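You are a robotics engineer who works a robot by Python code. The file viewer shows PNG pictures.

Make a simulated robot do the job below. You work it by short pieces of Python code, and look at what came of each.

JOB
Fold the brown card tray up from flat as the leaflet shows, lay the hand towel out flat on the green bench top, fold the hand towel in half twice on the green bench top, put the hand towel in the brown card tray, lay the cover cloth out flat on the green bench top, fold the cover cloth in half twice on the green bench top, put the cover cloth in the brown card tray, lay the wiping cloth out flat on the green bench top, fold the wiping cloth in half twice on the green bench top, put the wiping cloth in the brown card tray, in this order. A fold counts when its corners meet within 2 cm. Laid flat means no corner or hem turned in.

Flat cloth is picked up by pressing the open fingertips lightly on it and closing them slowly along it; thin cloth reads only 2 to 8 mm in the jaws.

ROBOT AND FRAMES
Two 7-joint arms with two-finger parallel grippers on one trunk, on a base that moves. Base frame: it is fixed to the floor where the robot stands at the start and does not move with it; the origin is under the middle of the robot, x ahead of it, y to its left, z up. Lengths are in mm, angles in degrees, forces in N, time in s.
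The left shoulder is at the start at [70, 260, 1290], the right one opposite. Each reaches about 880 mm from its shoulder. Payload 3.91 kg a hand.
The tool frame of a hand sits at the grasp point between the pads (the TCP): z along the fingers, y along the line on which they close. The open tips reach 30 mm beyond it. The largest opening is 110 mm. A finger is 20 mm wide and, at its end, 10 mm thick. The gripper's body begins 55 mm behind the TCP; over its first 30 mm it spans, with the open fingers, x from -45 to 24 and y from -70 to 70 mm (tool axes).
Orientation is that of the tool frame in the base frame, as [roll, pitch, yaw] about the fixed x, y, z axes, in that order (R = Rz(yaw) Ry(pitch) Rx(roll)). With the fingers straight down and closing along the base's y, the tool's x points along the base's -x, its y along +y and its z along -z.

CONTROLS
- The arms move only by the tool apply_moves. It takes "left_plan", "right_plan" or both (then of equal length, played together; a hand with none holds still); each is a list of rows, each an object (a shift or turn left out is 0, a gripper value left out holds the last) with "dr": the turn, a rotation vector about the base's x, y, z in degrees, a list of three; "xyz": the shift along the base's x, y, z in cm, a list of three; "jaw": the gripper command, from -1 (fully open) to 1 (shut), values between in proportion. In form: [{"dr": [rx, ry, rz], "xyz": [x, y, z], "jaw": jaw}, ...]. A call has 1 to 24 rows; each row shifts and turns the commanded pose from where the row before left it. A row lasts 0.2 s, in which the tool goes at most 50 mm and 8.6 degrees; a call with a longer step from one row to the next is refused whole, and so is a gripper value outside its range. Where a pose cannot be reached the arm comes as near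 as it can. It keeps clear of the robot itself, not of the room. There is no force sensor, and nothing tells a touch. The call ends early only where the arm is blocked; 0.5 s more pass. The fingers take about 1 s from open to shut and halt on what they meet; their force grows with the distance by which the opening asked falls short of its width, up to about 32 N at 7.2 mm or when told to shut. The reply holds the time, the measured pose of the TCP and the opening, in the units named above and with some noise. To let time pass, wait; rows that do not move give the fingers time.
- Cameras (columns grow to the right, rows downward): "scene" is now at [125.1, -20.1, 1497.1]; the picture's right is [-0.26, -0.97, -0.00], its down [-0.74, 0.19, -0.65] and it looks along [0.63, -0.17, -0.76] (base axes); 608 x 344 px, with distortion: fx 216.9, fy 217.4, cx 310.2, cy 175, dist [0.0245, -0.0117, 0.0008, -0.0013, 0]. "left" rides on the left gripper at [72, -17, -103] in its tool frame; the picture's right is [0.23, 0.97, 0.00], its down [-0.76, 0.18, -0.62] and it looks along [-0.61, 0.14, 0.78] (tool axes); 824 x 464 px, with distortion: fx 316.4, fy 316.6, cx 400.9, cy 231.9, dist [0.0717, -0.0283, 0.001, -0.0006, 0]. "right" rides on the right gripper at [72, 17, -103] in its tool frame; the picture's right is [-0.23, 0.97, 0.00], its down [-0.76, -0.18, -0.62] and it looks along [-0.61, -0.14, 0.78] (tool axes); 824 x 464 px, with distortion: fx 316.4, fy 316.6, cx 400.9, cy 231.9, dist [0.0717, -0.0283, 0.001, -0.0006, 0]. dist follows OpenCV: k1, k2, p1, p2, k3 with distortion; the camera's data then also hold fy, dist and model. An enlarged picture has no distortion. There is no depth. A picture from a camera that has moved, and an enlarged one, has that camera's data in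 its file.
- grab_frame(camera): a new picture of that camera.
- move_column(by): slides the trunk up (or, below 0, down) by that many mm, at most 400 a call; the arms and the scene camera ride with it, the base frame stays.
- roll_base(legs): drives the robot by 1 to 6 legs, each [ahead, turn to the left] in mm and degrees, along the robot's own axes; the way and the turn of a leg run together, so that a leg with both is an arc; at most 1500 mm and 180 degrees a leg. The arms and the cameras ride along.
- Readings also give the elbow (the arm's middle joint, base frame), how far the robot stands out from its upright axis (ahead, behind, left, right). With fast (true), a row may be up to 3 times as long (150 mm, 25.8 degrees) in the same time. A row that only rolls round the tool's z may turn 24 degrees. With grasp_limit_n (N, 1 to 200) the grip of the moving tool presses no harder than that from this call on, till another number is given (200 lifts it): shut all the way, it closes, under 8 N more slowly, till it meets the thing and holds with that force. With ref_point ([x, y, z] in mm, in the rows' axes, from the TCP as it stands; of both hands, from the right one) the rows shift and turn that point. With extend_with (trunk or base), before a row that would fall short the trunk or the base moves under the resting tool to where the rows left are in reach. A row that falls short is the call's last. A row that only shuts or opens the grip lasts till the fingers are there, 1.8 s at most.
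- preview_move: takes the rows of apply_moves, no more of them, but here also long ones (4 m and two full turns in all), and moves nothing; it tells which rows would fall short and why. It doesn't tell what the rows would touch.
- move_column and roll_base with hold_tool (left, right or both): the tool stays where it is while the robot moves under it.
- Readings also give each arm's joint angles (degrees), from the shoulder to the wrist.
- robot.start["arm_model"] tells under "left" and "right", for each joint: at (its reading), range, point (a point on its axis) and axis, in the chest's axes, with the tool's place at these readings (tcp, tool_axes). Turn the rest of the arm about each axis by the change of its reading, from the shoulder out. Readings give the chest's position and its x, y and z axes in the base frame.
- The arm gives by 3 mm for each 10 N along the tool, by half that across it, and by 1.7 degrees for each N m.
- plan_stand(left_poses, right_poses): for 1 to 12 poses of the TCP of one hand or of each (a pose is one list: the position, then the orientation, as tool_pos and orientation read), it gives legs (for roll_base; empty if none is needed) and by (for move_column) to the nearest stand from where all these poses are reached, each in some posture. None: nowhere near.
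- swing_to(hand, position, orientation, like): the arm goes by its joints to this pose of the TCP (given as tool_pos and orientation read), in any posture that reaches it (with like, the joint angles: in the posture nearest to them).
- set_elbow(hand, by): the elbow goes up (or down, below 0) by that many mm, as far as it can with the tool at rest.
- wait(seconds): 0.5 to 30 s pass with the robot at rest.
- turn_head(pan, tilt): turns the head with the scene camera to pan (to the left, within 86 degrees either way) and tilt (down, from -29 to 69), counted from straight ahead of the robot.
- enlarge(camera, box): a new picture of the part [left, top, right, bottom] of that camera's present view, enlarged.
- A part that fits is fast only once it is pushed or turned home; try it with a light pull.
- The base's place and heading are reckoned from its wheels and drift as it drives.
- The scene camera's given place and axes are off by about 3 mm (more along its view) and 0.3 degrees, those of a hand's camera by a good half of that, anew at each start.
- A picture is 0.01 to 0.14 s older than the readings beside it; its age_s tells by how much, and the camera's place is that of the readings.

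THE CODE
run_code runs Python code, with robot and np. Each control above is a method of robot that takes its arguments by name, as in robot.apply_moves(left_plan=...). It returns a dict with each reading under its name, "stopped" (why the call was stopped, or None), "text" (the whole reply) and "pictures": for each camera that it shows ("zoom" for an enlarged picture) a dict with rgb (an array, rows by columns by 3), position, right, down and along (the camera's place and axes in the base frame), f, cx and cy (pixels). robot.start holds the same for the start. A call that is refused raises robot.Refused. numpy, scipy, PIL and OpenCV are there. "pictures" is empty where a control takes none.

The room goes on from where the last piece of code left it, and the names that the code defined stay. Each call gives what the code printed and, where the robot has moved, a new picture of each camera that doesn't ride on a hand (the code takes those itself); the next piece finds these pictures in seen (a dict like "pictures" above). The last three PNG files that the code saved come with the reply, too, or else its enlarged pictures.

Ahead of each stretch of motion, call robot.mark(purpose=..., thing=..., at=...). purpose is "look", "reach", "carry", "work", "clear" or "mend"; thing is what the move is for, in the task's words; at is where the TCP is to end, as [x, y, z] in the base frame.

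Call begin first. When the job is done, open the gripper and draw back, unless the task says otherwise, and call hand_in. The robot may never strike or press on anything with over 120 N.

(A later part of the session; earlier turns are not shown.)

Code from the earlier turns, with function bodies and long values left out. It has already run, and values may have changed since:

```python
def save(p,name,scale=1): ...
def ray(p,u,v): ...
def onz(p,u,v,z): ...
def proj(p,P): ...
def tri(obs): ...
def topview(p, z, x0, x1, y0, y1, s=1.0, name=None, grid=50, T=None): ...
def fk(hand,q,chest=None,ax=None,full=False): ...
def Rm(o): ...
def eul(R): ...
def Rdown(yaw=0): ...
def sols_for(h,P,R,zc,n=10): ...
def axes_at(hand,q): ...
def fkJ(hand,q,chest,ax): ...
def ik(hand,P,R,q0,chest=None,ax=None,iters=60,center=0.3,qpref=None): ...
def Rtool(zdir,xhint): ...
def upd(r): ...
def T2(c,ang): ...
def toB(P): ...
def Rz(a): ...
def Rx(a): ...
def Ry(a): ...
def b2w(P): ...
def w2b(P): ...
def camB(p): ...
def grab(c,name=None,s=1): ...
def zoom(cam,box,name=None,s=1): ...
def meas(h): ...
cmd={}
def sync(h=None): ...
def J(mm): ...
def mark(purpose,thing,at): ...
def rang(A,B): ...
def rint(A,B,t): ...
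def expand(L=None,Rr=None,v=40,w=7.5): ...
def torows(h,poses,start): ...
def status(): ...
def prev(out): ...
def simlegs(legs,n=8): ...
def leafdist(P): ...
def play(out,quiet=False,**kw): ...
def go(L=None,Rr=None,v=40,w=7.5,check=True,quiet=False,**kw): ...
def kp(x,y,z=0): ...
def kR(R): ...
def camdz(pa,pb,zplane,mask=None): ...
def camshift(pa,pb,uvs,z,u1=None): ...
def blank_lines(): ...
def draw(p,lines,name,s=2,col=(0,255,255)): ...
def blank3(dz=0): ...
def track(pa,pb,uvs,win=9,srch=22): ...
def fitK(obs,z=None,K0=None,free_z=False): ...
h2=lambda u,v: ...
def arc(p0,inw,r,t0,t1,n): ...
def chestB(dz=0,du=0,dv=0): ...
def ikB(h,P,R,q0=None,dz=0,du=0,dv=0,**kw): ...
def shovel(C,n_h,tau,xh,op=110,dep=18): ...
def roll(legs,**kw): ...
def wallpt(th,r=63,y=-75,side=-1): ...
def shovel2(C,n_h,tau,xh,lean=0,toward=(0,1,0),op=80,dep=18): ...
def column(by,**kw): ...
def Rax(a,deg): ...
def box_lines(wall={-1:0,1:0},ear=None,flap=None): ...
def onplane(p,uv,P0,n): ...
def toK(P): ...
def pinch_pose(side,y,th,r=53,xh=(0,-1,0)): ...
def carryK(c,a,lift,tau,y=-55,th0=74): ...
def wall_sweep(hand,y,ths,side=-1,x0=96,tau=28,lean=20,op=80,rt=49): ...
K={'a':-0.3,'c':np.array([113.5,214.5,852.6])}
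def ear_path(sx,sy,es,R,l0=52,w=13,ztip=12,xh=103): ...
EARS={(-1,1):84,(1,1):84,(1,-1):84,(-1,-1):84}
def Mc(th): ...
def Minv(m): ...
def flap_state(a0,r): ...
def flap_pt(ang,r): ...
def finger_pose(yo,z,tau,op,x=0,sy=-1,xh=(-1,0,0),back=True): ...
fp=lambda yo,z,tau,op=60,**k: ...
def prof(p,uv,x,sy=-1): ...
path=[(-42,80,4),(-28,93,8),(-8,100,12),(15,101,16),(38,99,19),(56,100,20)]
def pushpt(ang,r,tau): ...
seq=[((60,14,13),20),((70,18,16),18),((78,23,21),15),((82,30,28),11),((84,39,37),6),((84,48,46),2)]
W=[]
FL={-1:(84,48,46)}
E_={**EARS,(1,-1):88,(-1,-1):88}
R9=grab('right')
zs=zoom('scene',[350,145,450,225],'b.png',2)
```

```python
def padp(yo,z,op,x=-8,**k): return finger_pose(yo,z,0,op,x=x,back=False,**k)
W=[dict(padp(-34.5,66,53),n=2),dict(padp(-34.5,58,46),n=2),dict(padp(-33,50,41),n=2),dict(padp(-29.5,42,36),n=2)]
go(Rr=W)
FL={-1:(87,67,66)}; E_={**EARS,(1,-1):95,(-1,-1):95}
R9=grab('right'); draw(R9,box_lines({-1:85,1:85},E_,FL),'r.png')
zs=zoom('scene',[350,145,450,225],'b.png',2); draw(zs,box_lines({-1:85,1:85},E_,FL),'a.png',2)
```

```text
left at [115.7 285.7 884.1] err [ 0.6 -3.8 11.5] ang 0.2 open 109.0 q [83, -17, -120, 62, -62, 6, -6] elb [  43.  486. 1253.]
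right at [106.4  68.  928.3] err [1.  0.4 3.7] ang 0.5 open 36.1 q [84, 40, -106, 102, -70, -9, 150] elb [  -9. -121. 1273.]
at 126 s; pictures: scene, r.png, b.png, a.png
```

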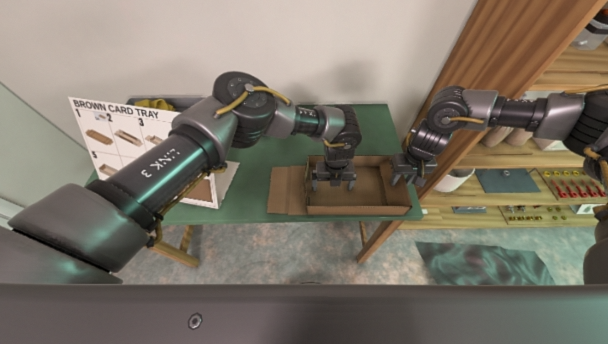

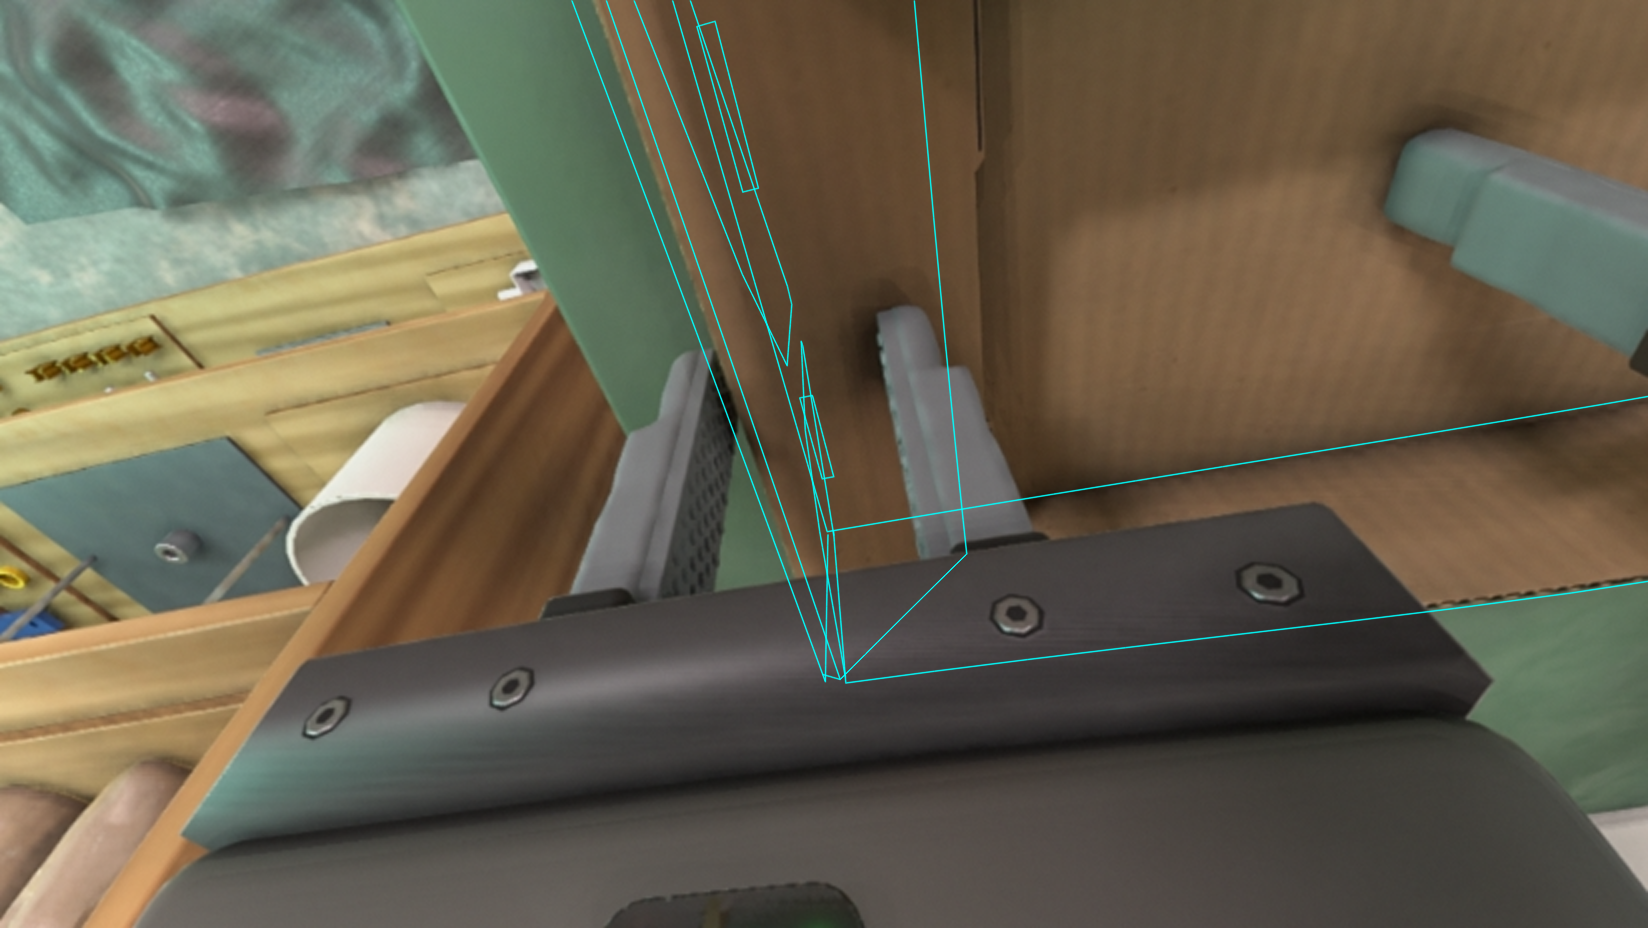

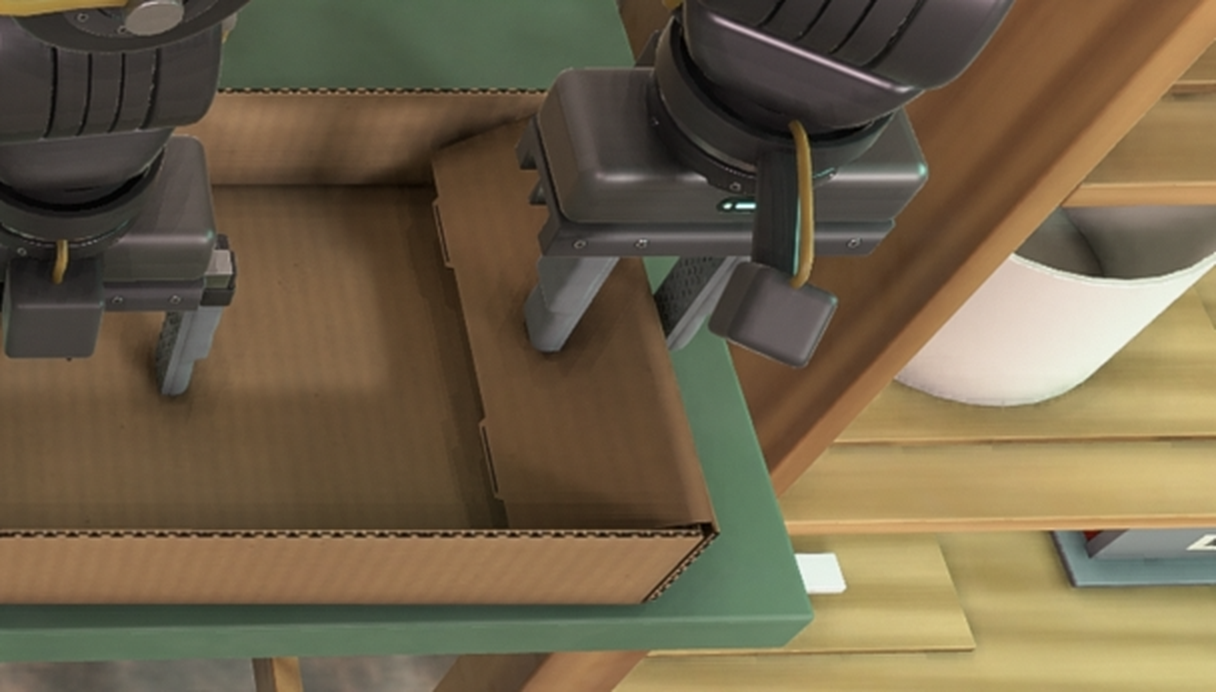

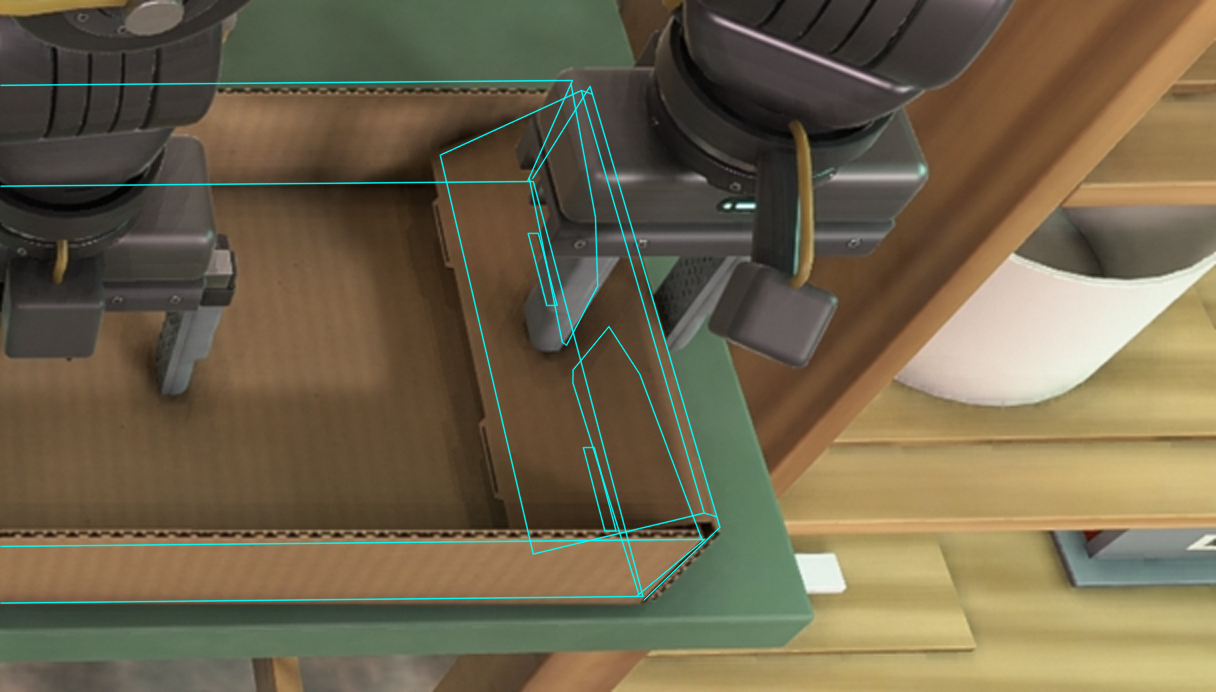

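```python
W=[dict(padp(-24,35,29),n=2),dict(padp(-18,29,22),n=2),dict(padp(-12.5,25,15),n=2)]
go(Rr=W)
R9=grab('right','r0.png')
zs=zoom('scene',[350,145,450,225],'a.png',2)
w_=padp(-7.3,23,8.6); w_['j']=1
go(Rr=[dict(w_,n=2),dict(j=1)])
R9=grab('right','r.png',2)
zs=zoom('scene',[350,145,450,225],'b.png',2)
```

```text
left at [115.7 285.7 884.1] err [ 0.6 -3.8 11.5] ang 0.4 open 109.0 q [82, -17, -121, 62, -62, 6, -6] elb [  40.  482. 1257.]
right at [107.   64.2 915.3] err [1.6 3.2 7.7] ang 1.1 open 19.3 q [82, 40, -106, 100, -68, -9, 147] elb [  -8. -121. 1262.]
left at [115.6 285.8 884.1] err [ 0.5 -3.7 11.5] ang 0.4 open 109.0 q [82, -17, -121, 62, -62, 6, -6] elb [  44.  486. 1255.]
right at [107.   64.  915.3] err [1.6 5.  9.7] ang 1.2 open 18.5 q [82, 41, -106, 99, -68, -9, 147] elb [ -14. -122. 1266.]
at 129 s; pictures: scene, a.png, r.png, b.png
```

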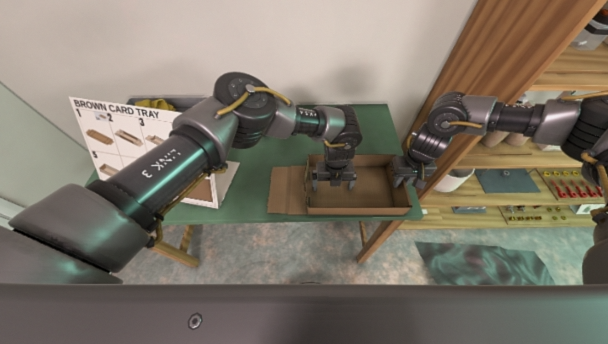

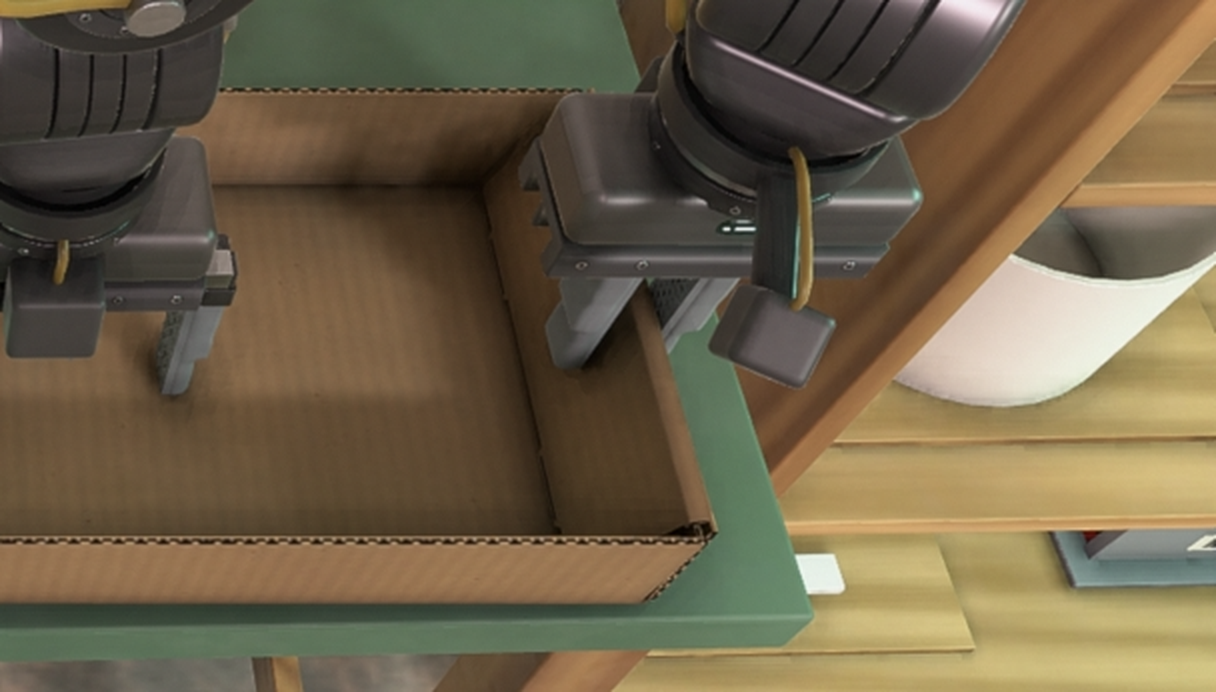

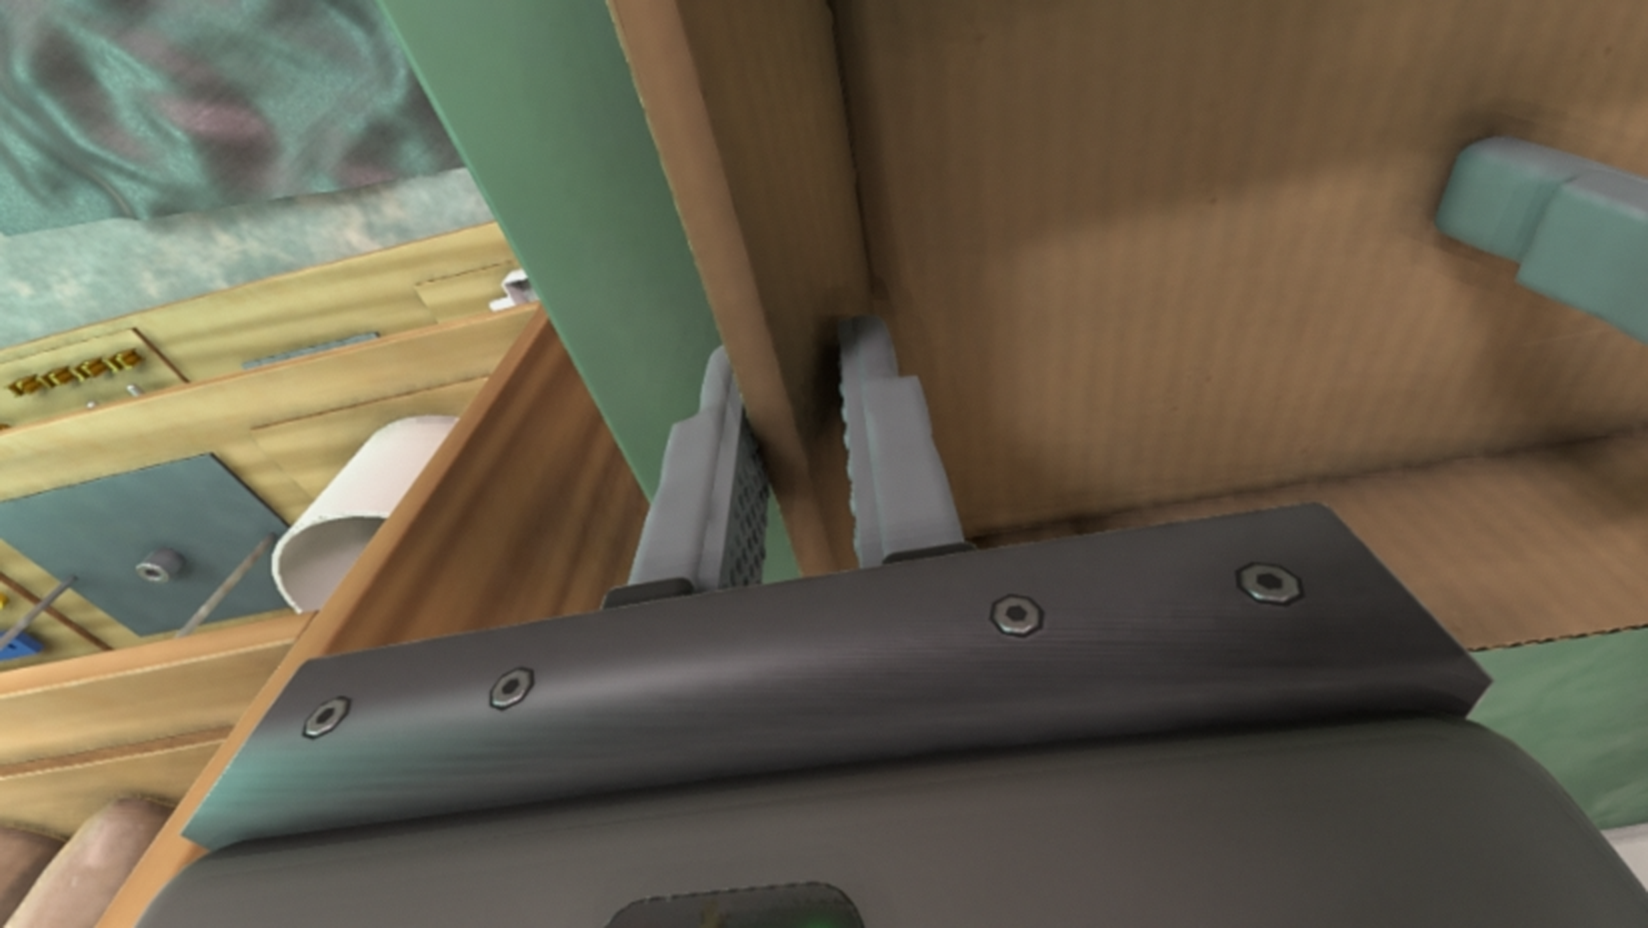

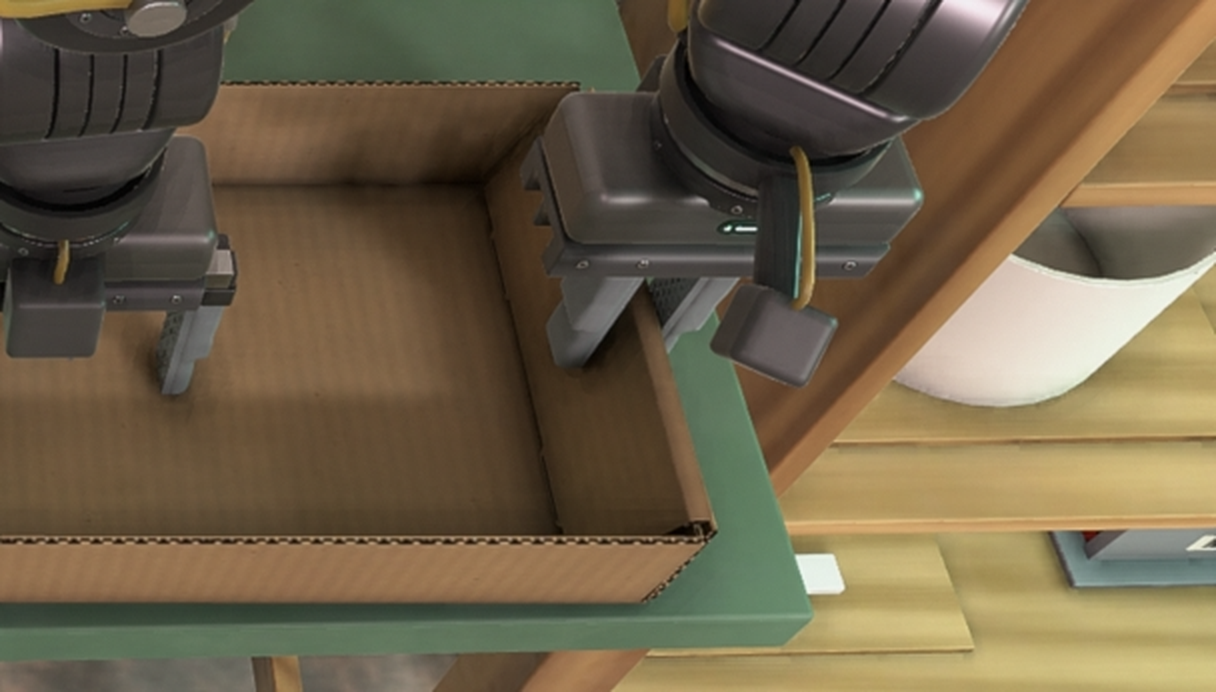

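```python
go(Rr=[dict(d=[0,0,5]),dict(d=[0,0,5.5],n=2)],check=False)
R9=grab('right','r.png',2)
zs=zoom('scene',[365,170,425,220],'b.png',2)
```

```text
left at [116.9 286.3 882.9] err [ 1.8 -3.2 10.3] ang 0.1 open 109.1 q [83, -17, -120, 62, -62, 6, -6] elb [  44.  484. 1253.]
right at [107.7  62.1 914.7] err [ 2.3  3.1 -1.4] ang 1.5 open 18.3 q [82, 41, -106, 100, -68, -9, 147] elb [ -12. -125. 1261.]
at 130 s; pictures: scene, r.png, b.png
```

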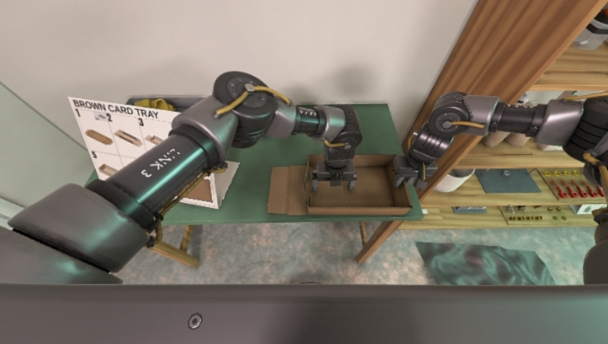

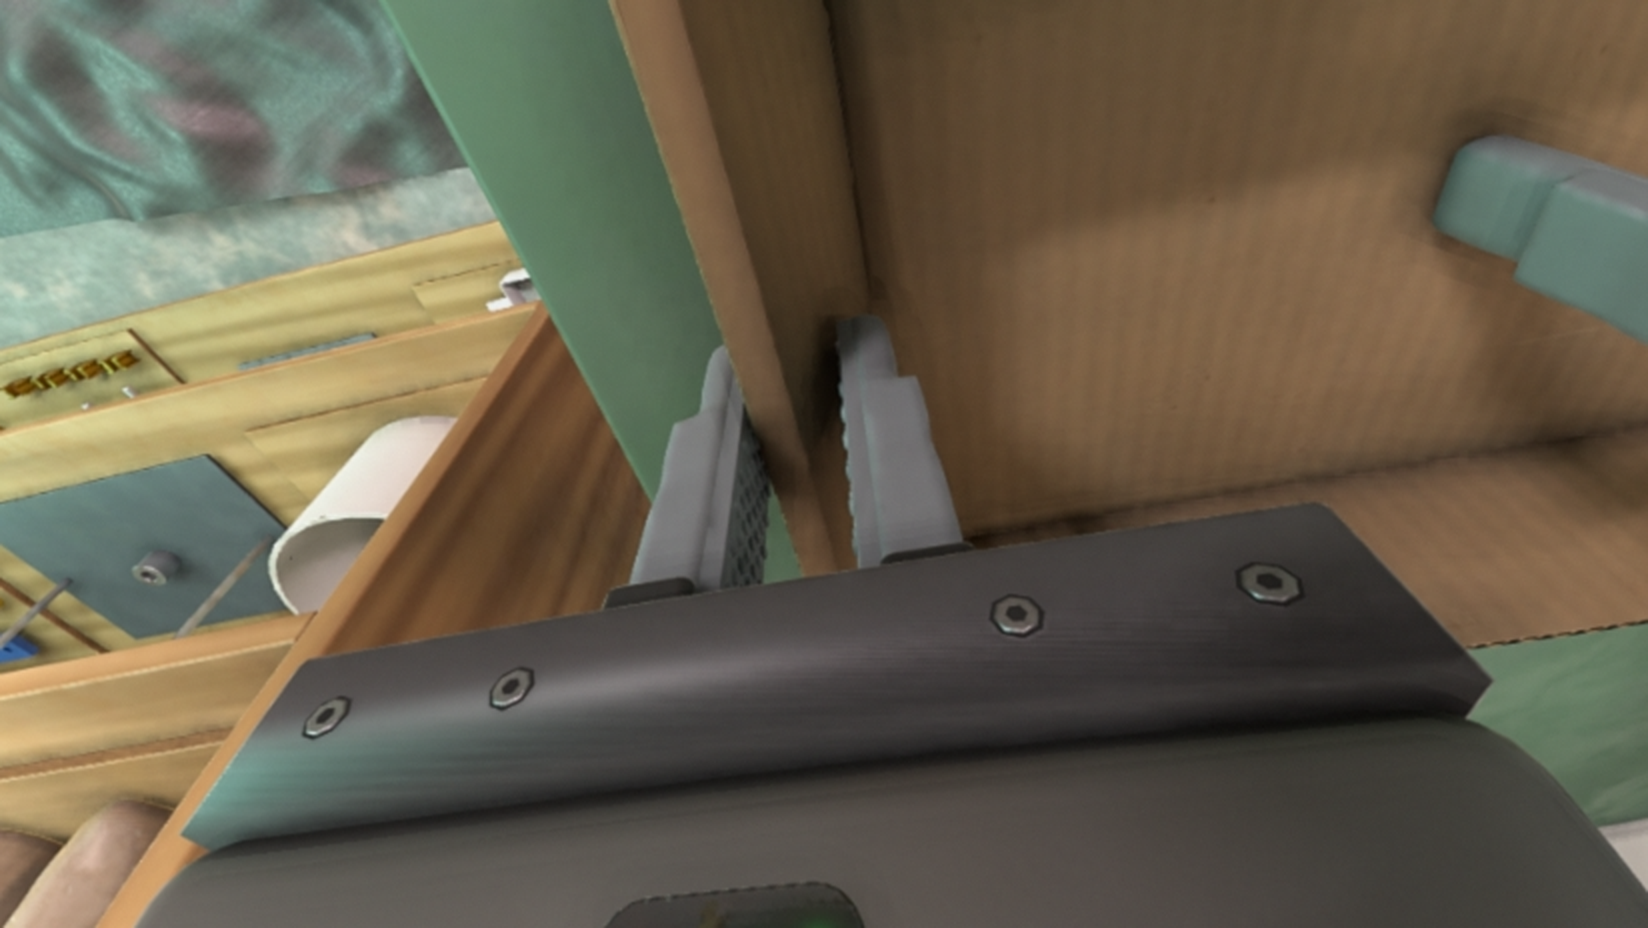

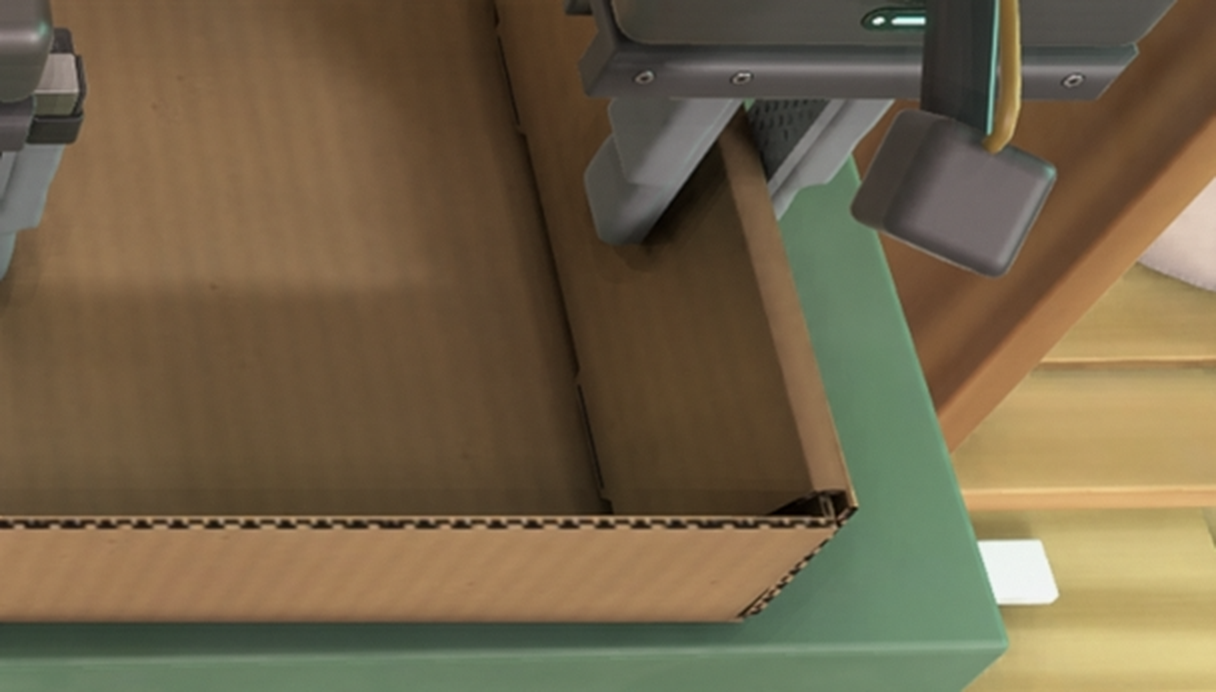

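```python
go(Rr=[dict(padp(-23,30,28),n=3),dict(padp(-23,6,28),v=8)],check=False)
zs=zoom('scene',[365,170,425,220],'a.png',2)
w_=padp(-6.5,6,8.6); w_['j']=1
go(Rr=[dict(w_,n=2),dict(j=1)],check=False)
R9=grab('right','r.png',2)
zs=zoom('scene',[365,170,425,220],'b.png',2)
```

```text
left at [116.6 286.1 882.8] err [ 1.5 -3.4 10.2] ang 0.3 open 109.0 q [82, -17, -121, 62, -61, 6, -6] elb [  44.  484. 1254.]
right at [108.6  67.  890.9] err [3.1 1.9 2.3] ang 0.5 open 28.7 q [80, 39, -108, 97, -66, -11, 146] elb [  -8. -114. 1255.]
left at [116.6 286.4 882.8] err [ 1.5 -3.1 10.2] ang 0.3 open 109.1 q [82, -17, -121, 62, -61, 6, -6] elb [  44.  484. 1254.]
right at [108.5  59.  892.9] err [3.1 0.8 4.3] ang 0.4 open 9.0 q [80, 40, -108, 97, -66, -10, 146] elb [ -10. -117. 1250.]
at 132 s; pictures: scene, a.png, r.png, b.png
```

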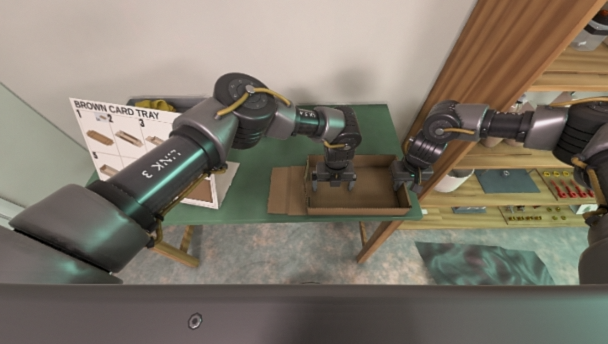

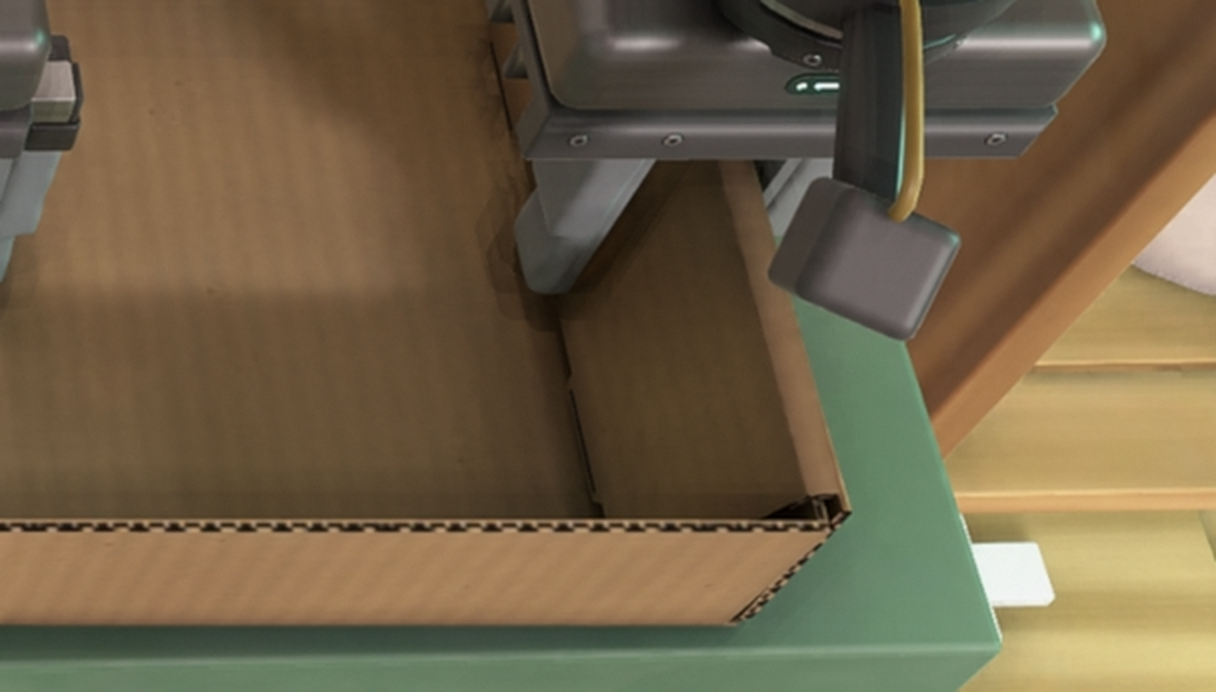

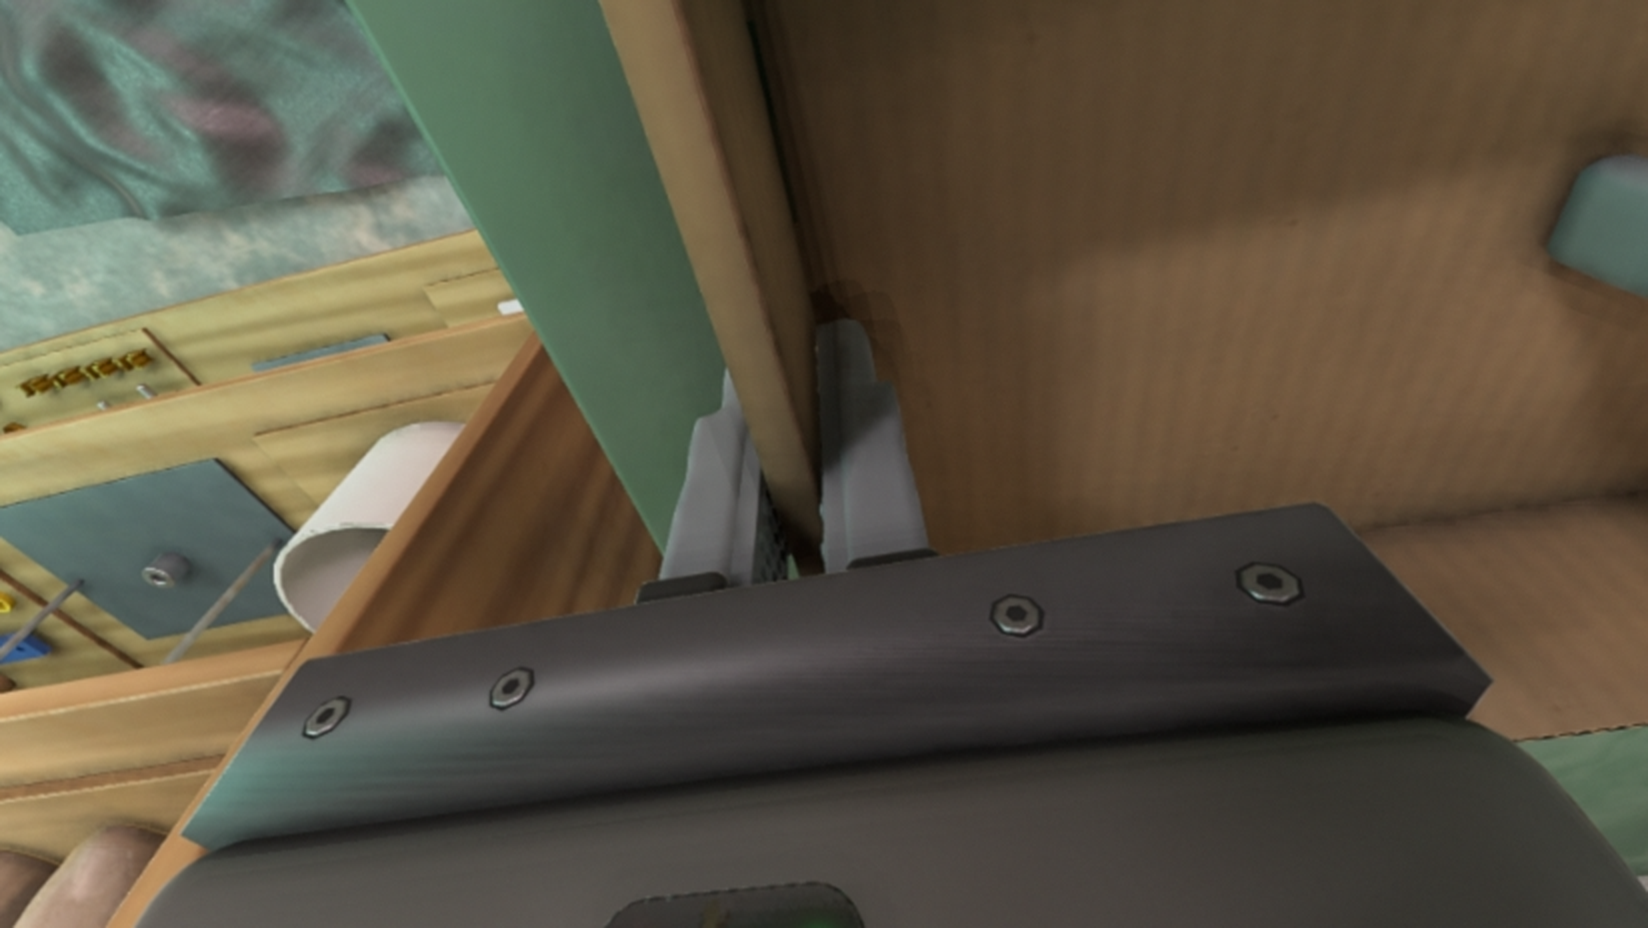

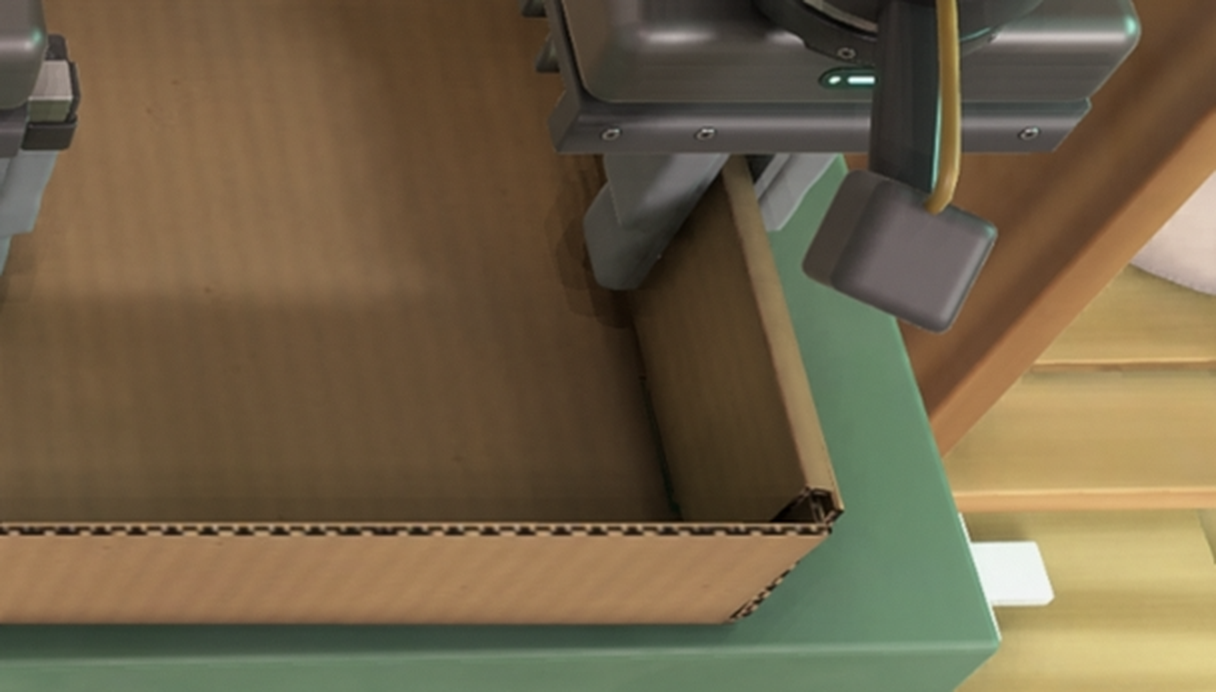

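```python
zoom('right',[300,0,460,160],'a.png')
go(Rr=[dict(d=[0,0,-5]),dict(d=[0,0,-5],n=2)],check=False)
zoom('right',[300,0,460,160],'r.png')
zs=zoom('scene',[365,170,425,220],'b.png',2)
```

```text
left at [116.4 286.4 882.8] err [ 1.3 -3.1 10.2] ang 0.7 open 109.1 q [82, -17, -121, 62, -61, 6, -7] elb [  44.  482. 1253.]
right at [108.2  58.9 890.4] err [ 2.8  0.7 11.8] ang 0.2 open 9.3 q [79, 39, -108, 96, -66, -11, 145] elb [  -8. -118. 1254.]
at 133 s; pictures: scene, a.png, r.png, b.png
```

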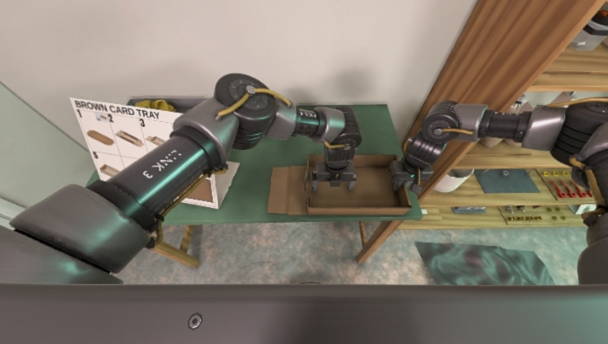

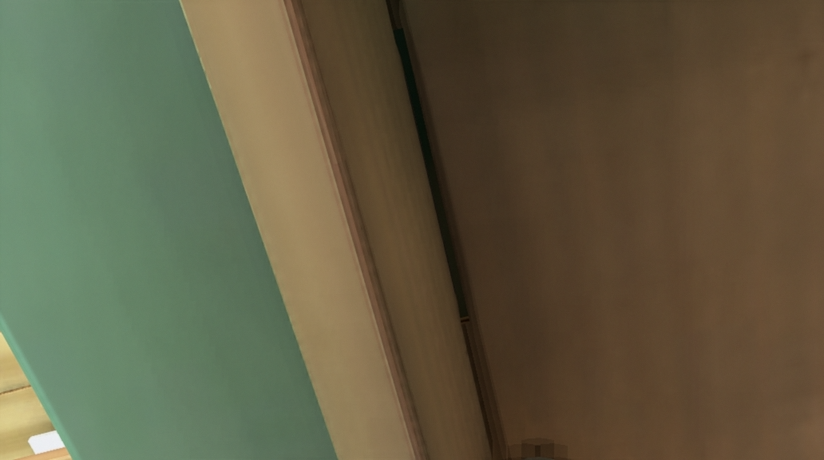

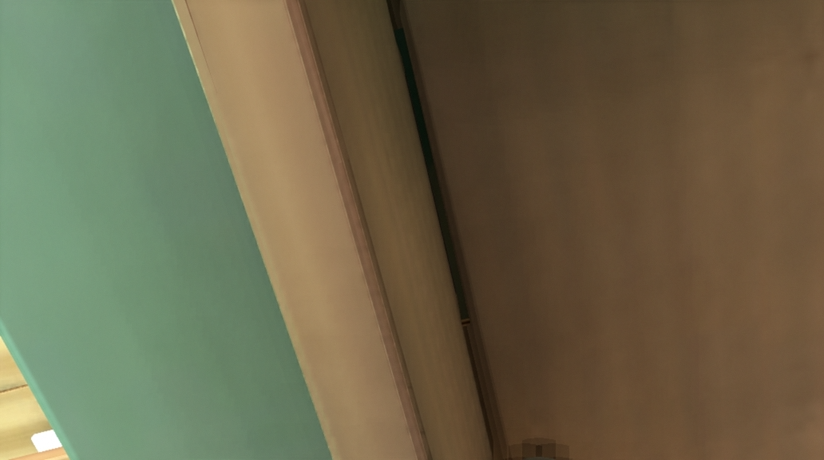

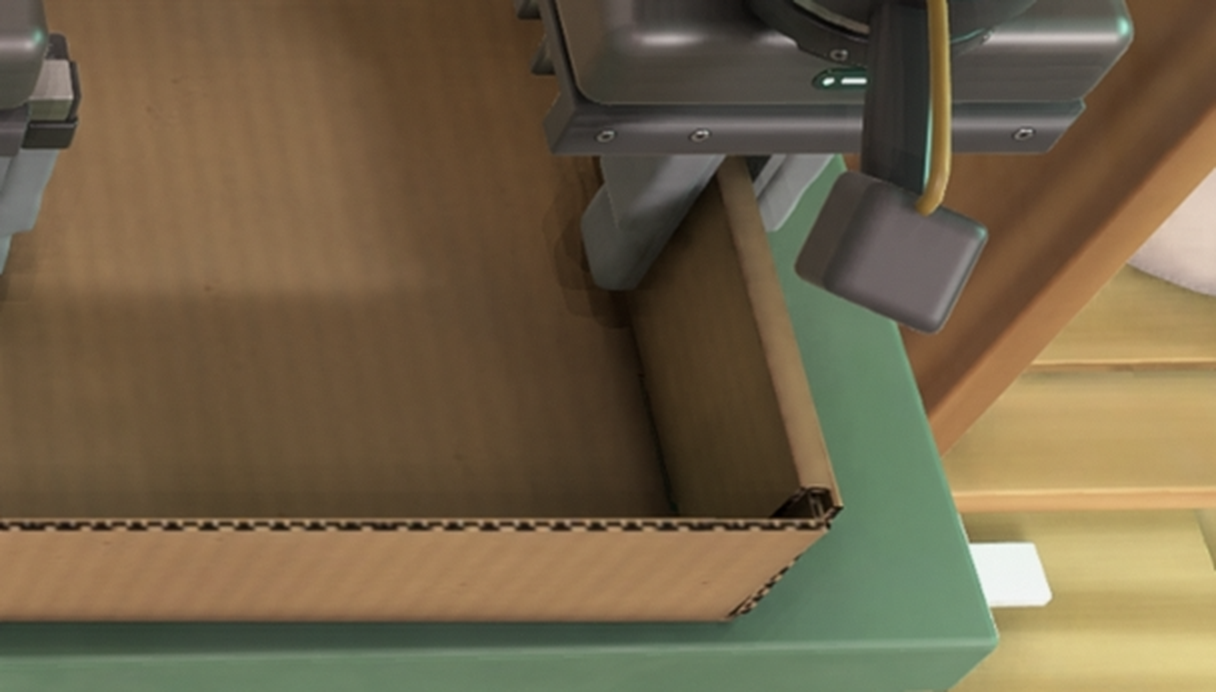

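```python
mark('clear','brown card tray',padp(-20,80,34)['p'])
go(Rr=[dict(d=[0,0,11],n=2),dict(j=J(16),n=2),dict(j=J(34),n=2)],check=False)
R9=grab('right','r.png',2)
zs=zoom('scene',[365,170,425,220],'b.png',2)
```

```text
left at [116.6 286.4 882.8] err [ 1.5 -3.1 10.2] ang 0.4 open 109.1 q [82, -17, -121, 62, -61, 6, -6] elb [  46.  484. 1256.]
right at [107.7  58.  889.4] err [ 2.3 -0.3 -0.2] ang 0.2 open 34.0 q [79, 40, -108, 96, -66, -11, 145] elb [  -9. -118. 1253.]
at 135 s; pictures: scene, r.png, b.png
```

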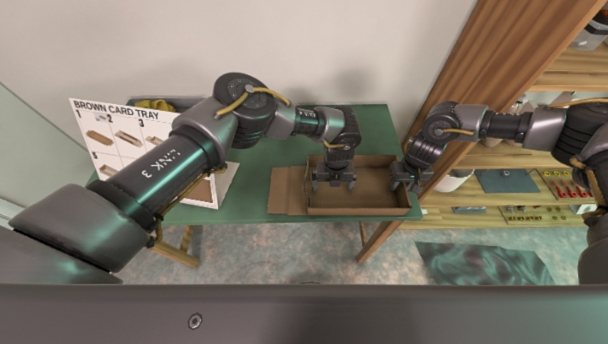

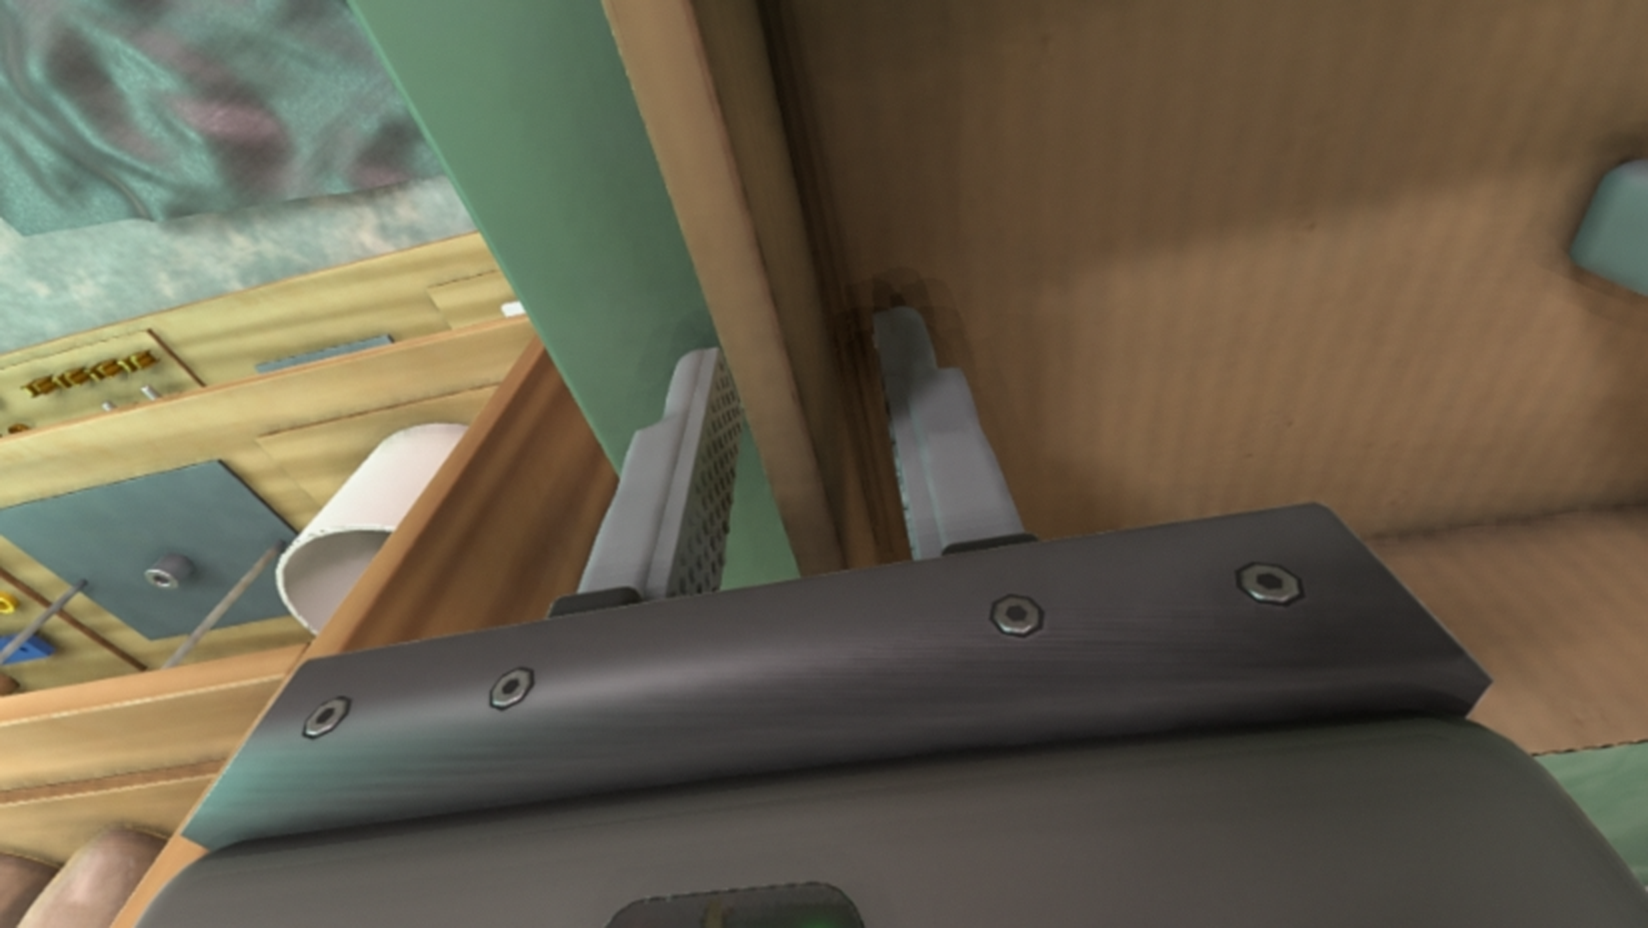

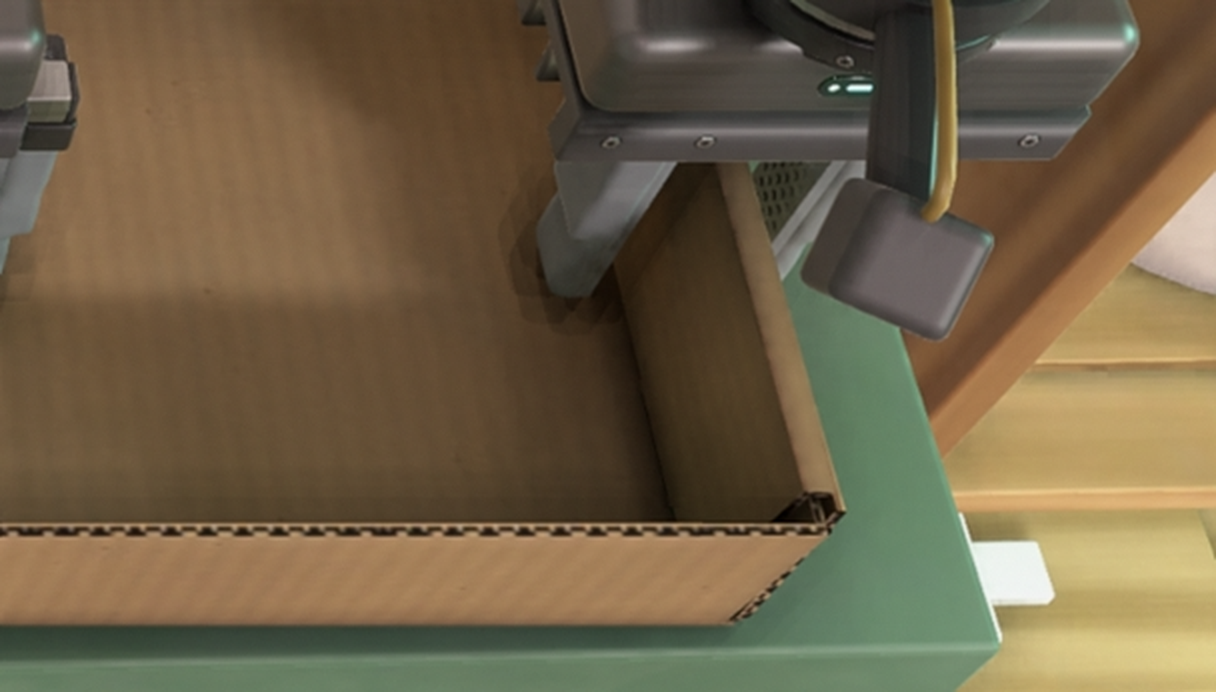

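```python
Rcur=cmd['right'][1]
mark('work','brown card tray',kp(-8,-152,86))
go(Rr=[dict(p=kp(-8,-154,106),v=35),dict(p=kp(-4,-152,106),j=1,n=2),dict(p=kp(-4,-152,98)),dict(p=kp(-4,-152,86),v=6)],check=False)
zs=zoom('scene',[365,170,425,220],'a.png',2)
Pp,Rp_=pinch_pose(-1,-45,88,r=55)
mark('reach','brown card tray',Pp)
go(Rr=[dict(p=kp(-10,-150,112),v=15),dict(p=Pp+[0,-12,58],R=Rp_,j=J(30),w=8.4)])
zs=zoom('scene',[270,135,440,235]); draw(zs,box_lines({-1:88,1:88},{**EARS,(1,-1):90,(-1,-1):90},{-1:(90,90,90)}),'b.png',2)
R9=grab('right'); draw(R9,box_lines({-1:88,1:88},{**EARS,(1,-1):90,(-1,-1):90},{-1:(90,90,90)}),'r.png')
```

```text
left at [116.5 286.4 882.8] err [ 1.4 -3.1 10.2] ang 0.6 open 109.1 q [82, -17, -121, 62, -61, 6, -7] elb [  47.  485. 1256.]
right at [111.7  59.8 946.6] err [ 2.3 -1.2  8. ] ang 0.4 open 0.0 q [85, 41, -106, 101, -72, -7, 149] elb [  -9. -123. 1288.]
left at [116.6 286.4 882.8] err [ 1.5 -3.1 10.2] ang 0.3 open 109.1 q [82, -17, -121, 62, -61, 6, -6] elb [  45.  481. 1254.]
right at [ 19.7 155.8 964.1] err [ 3.7 -0.7 -0.3] ang 0.2 open 29.9 q [92, 29, -115, 126, -69, -15, 93] elb [  31.  -62. 1318.]
at 140 s; pictures: scene, a.png, b.png, r.png
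```

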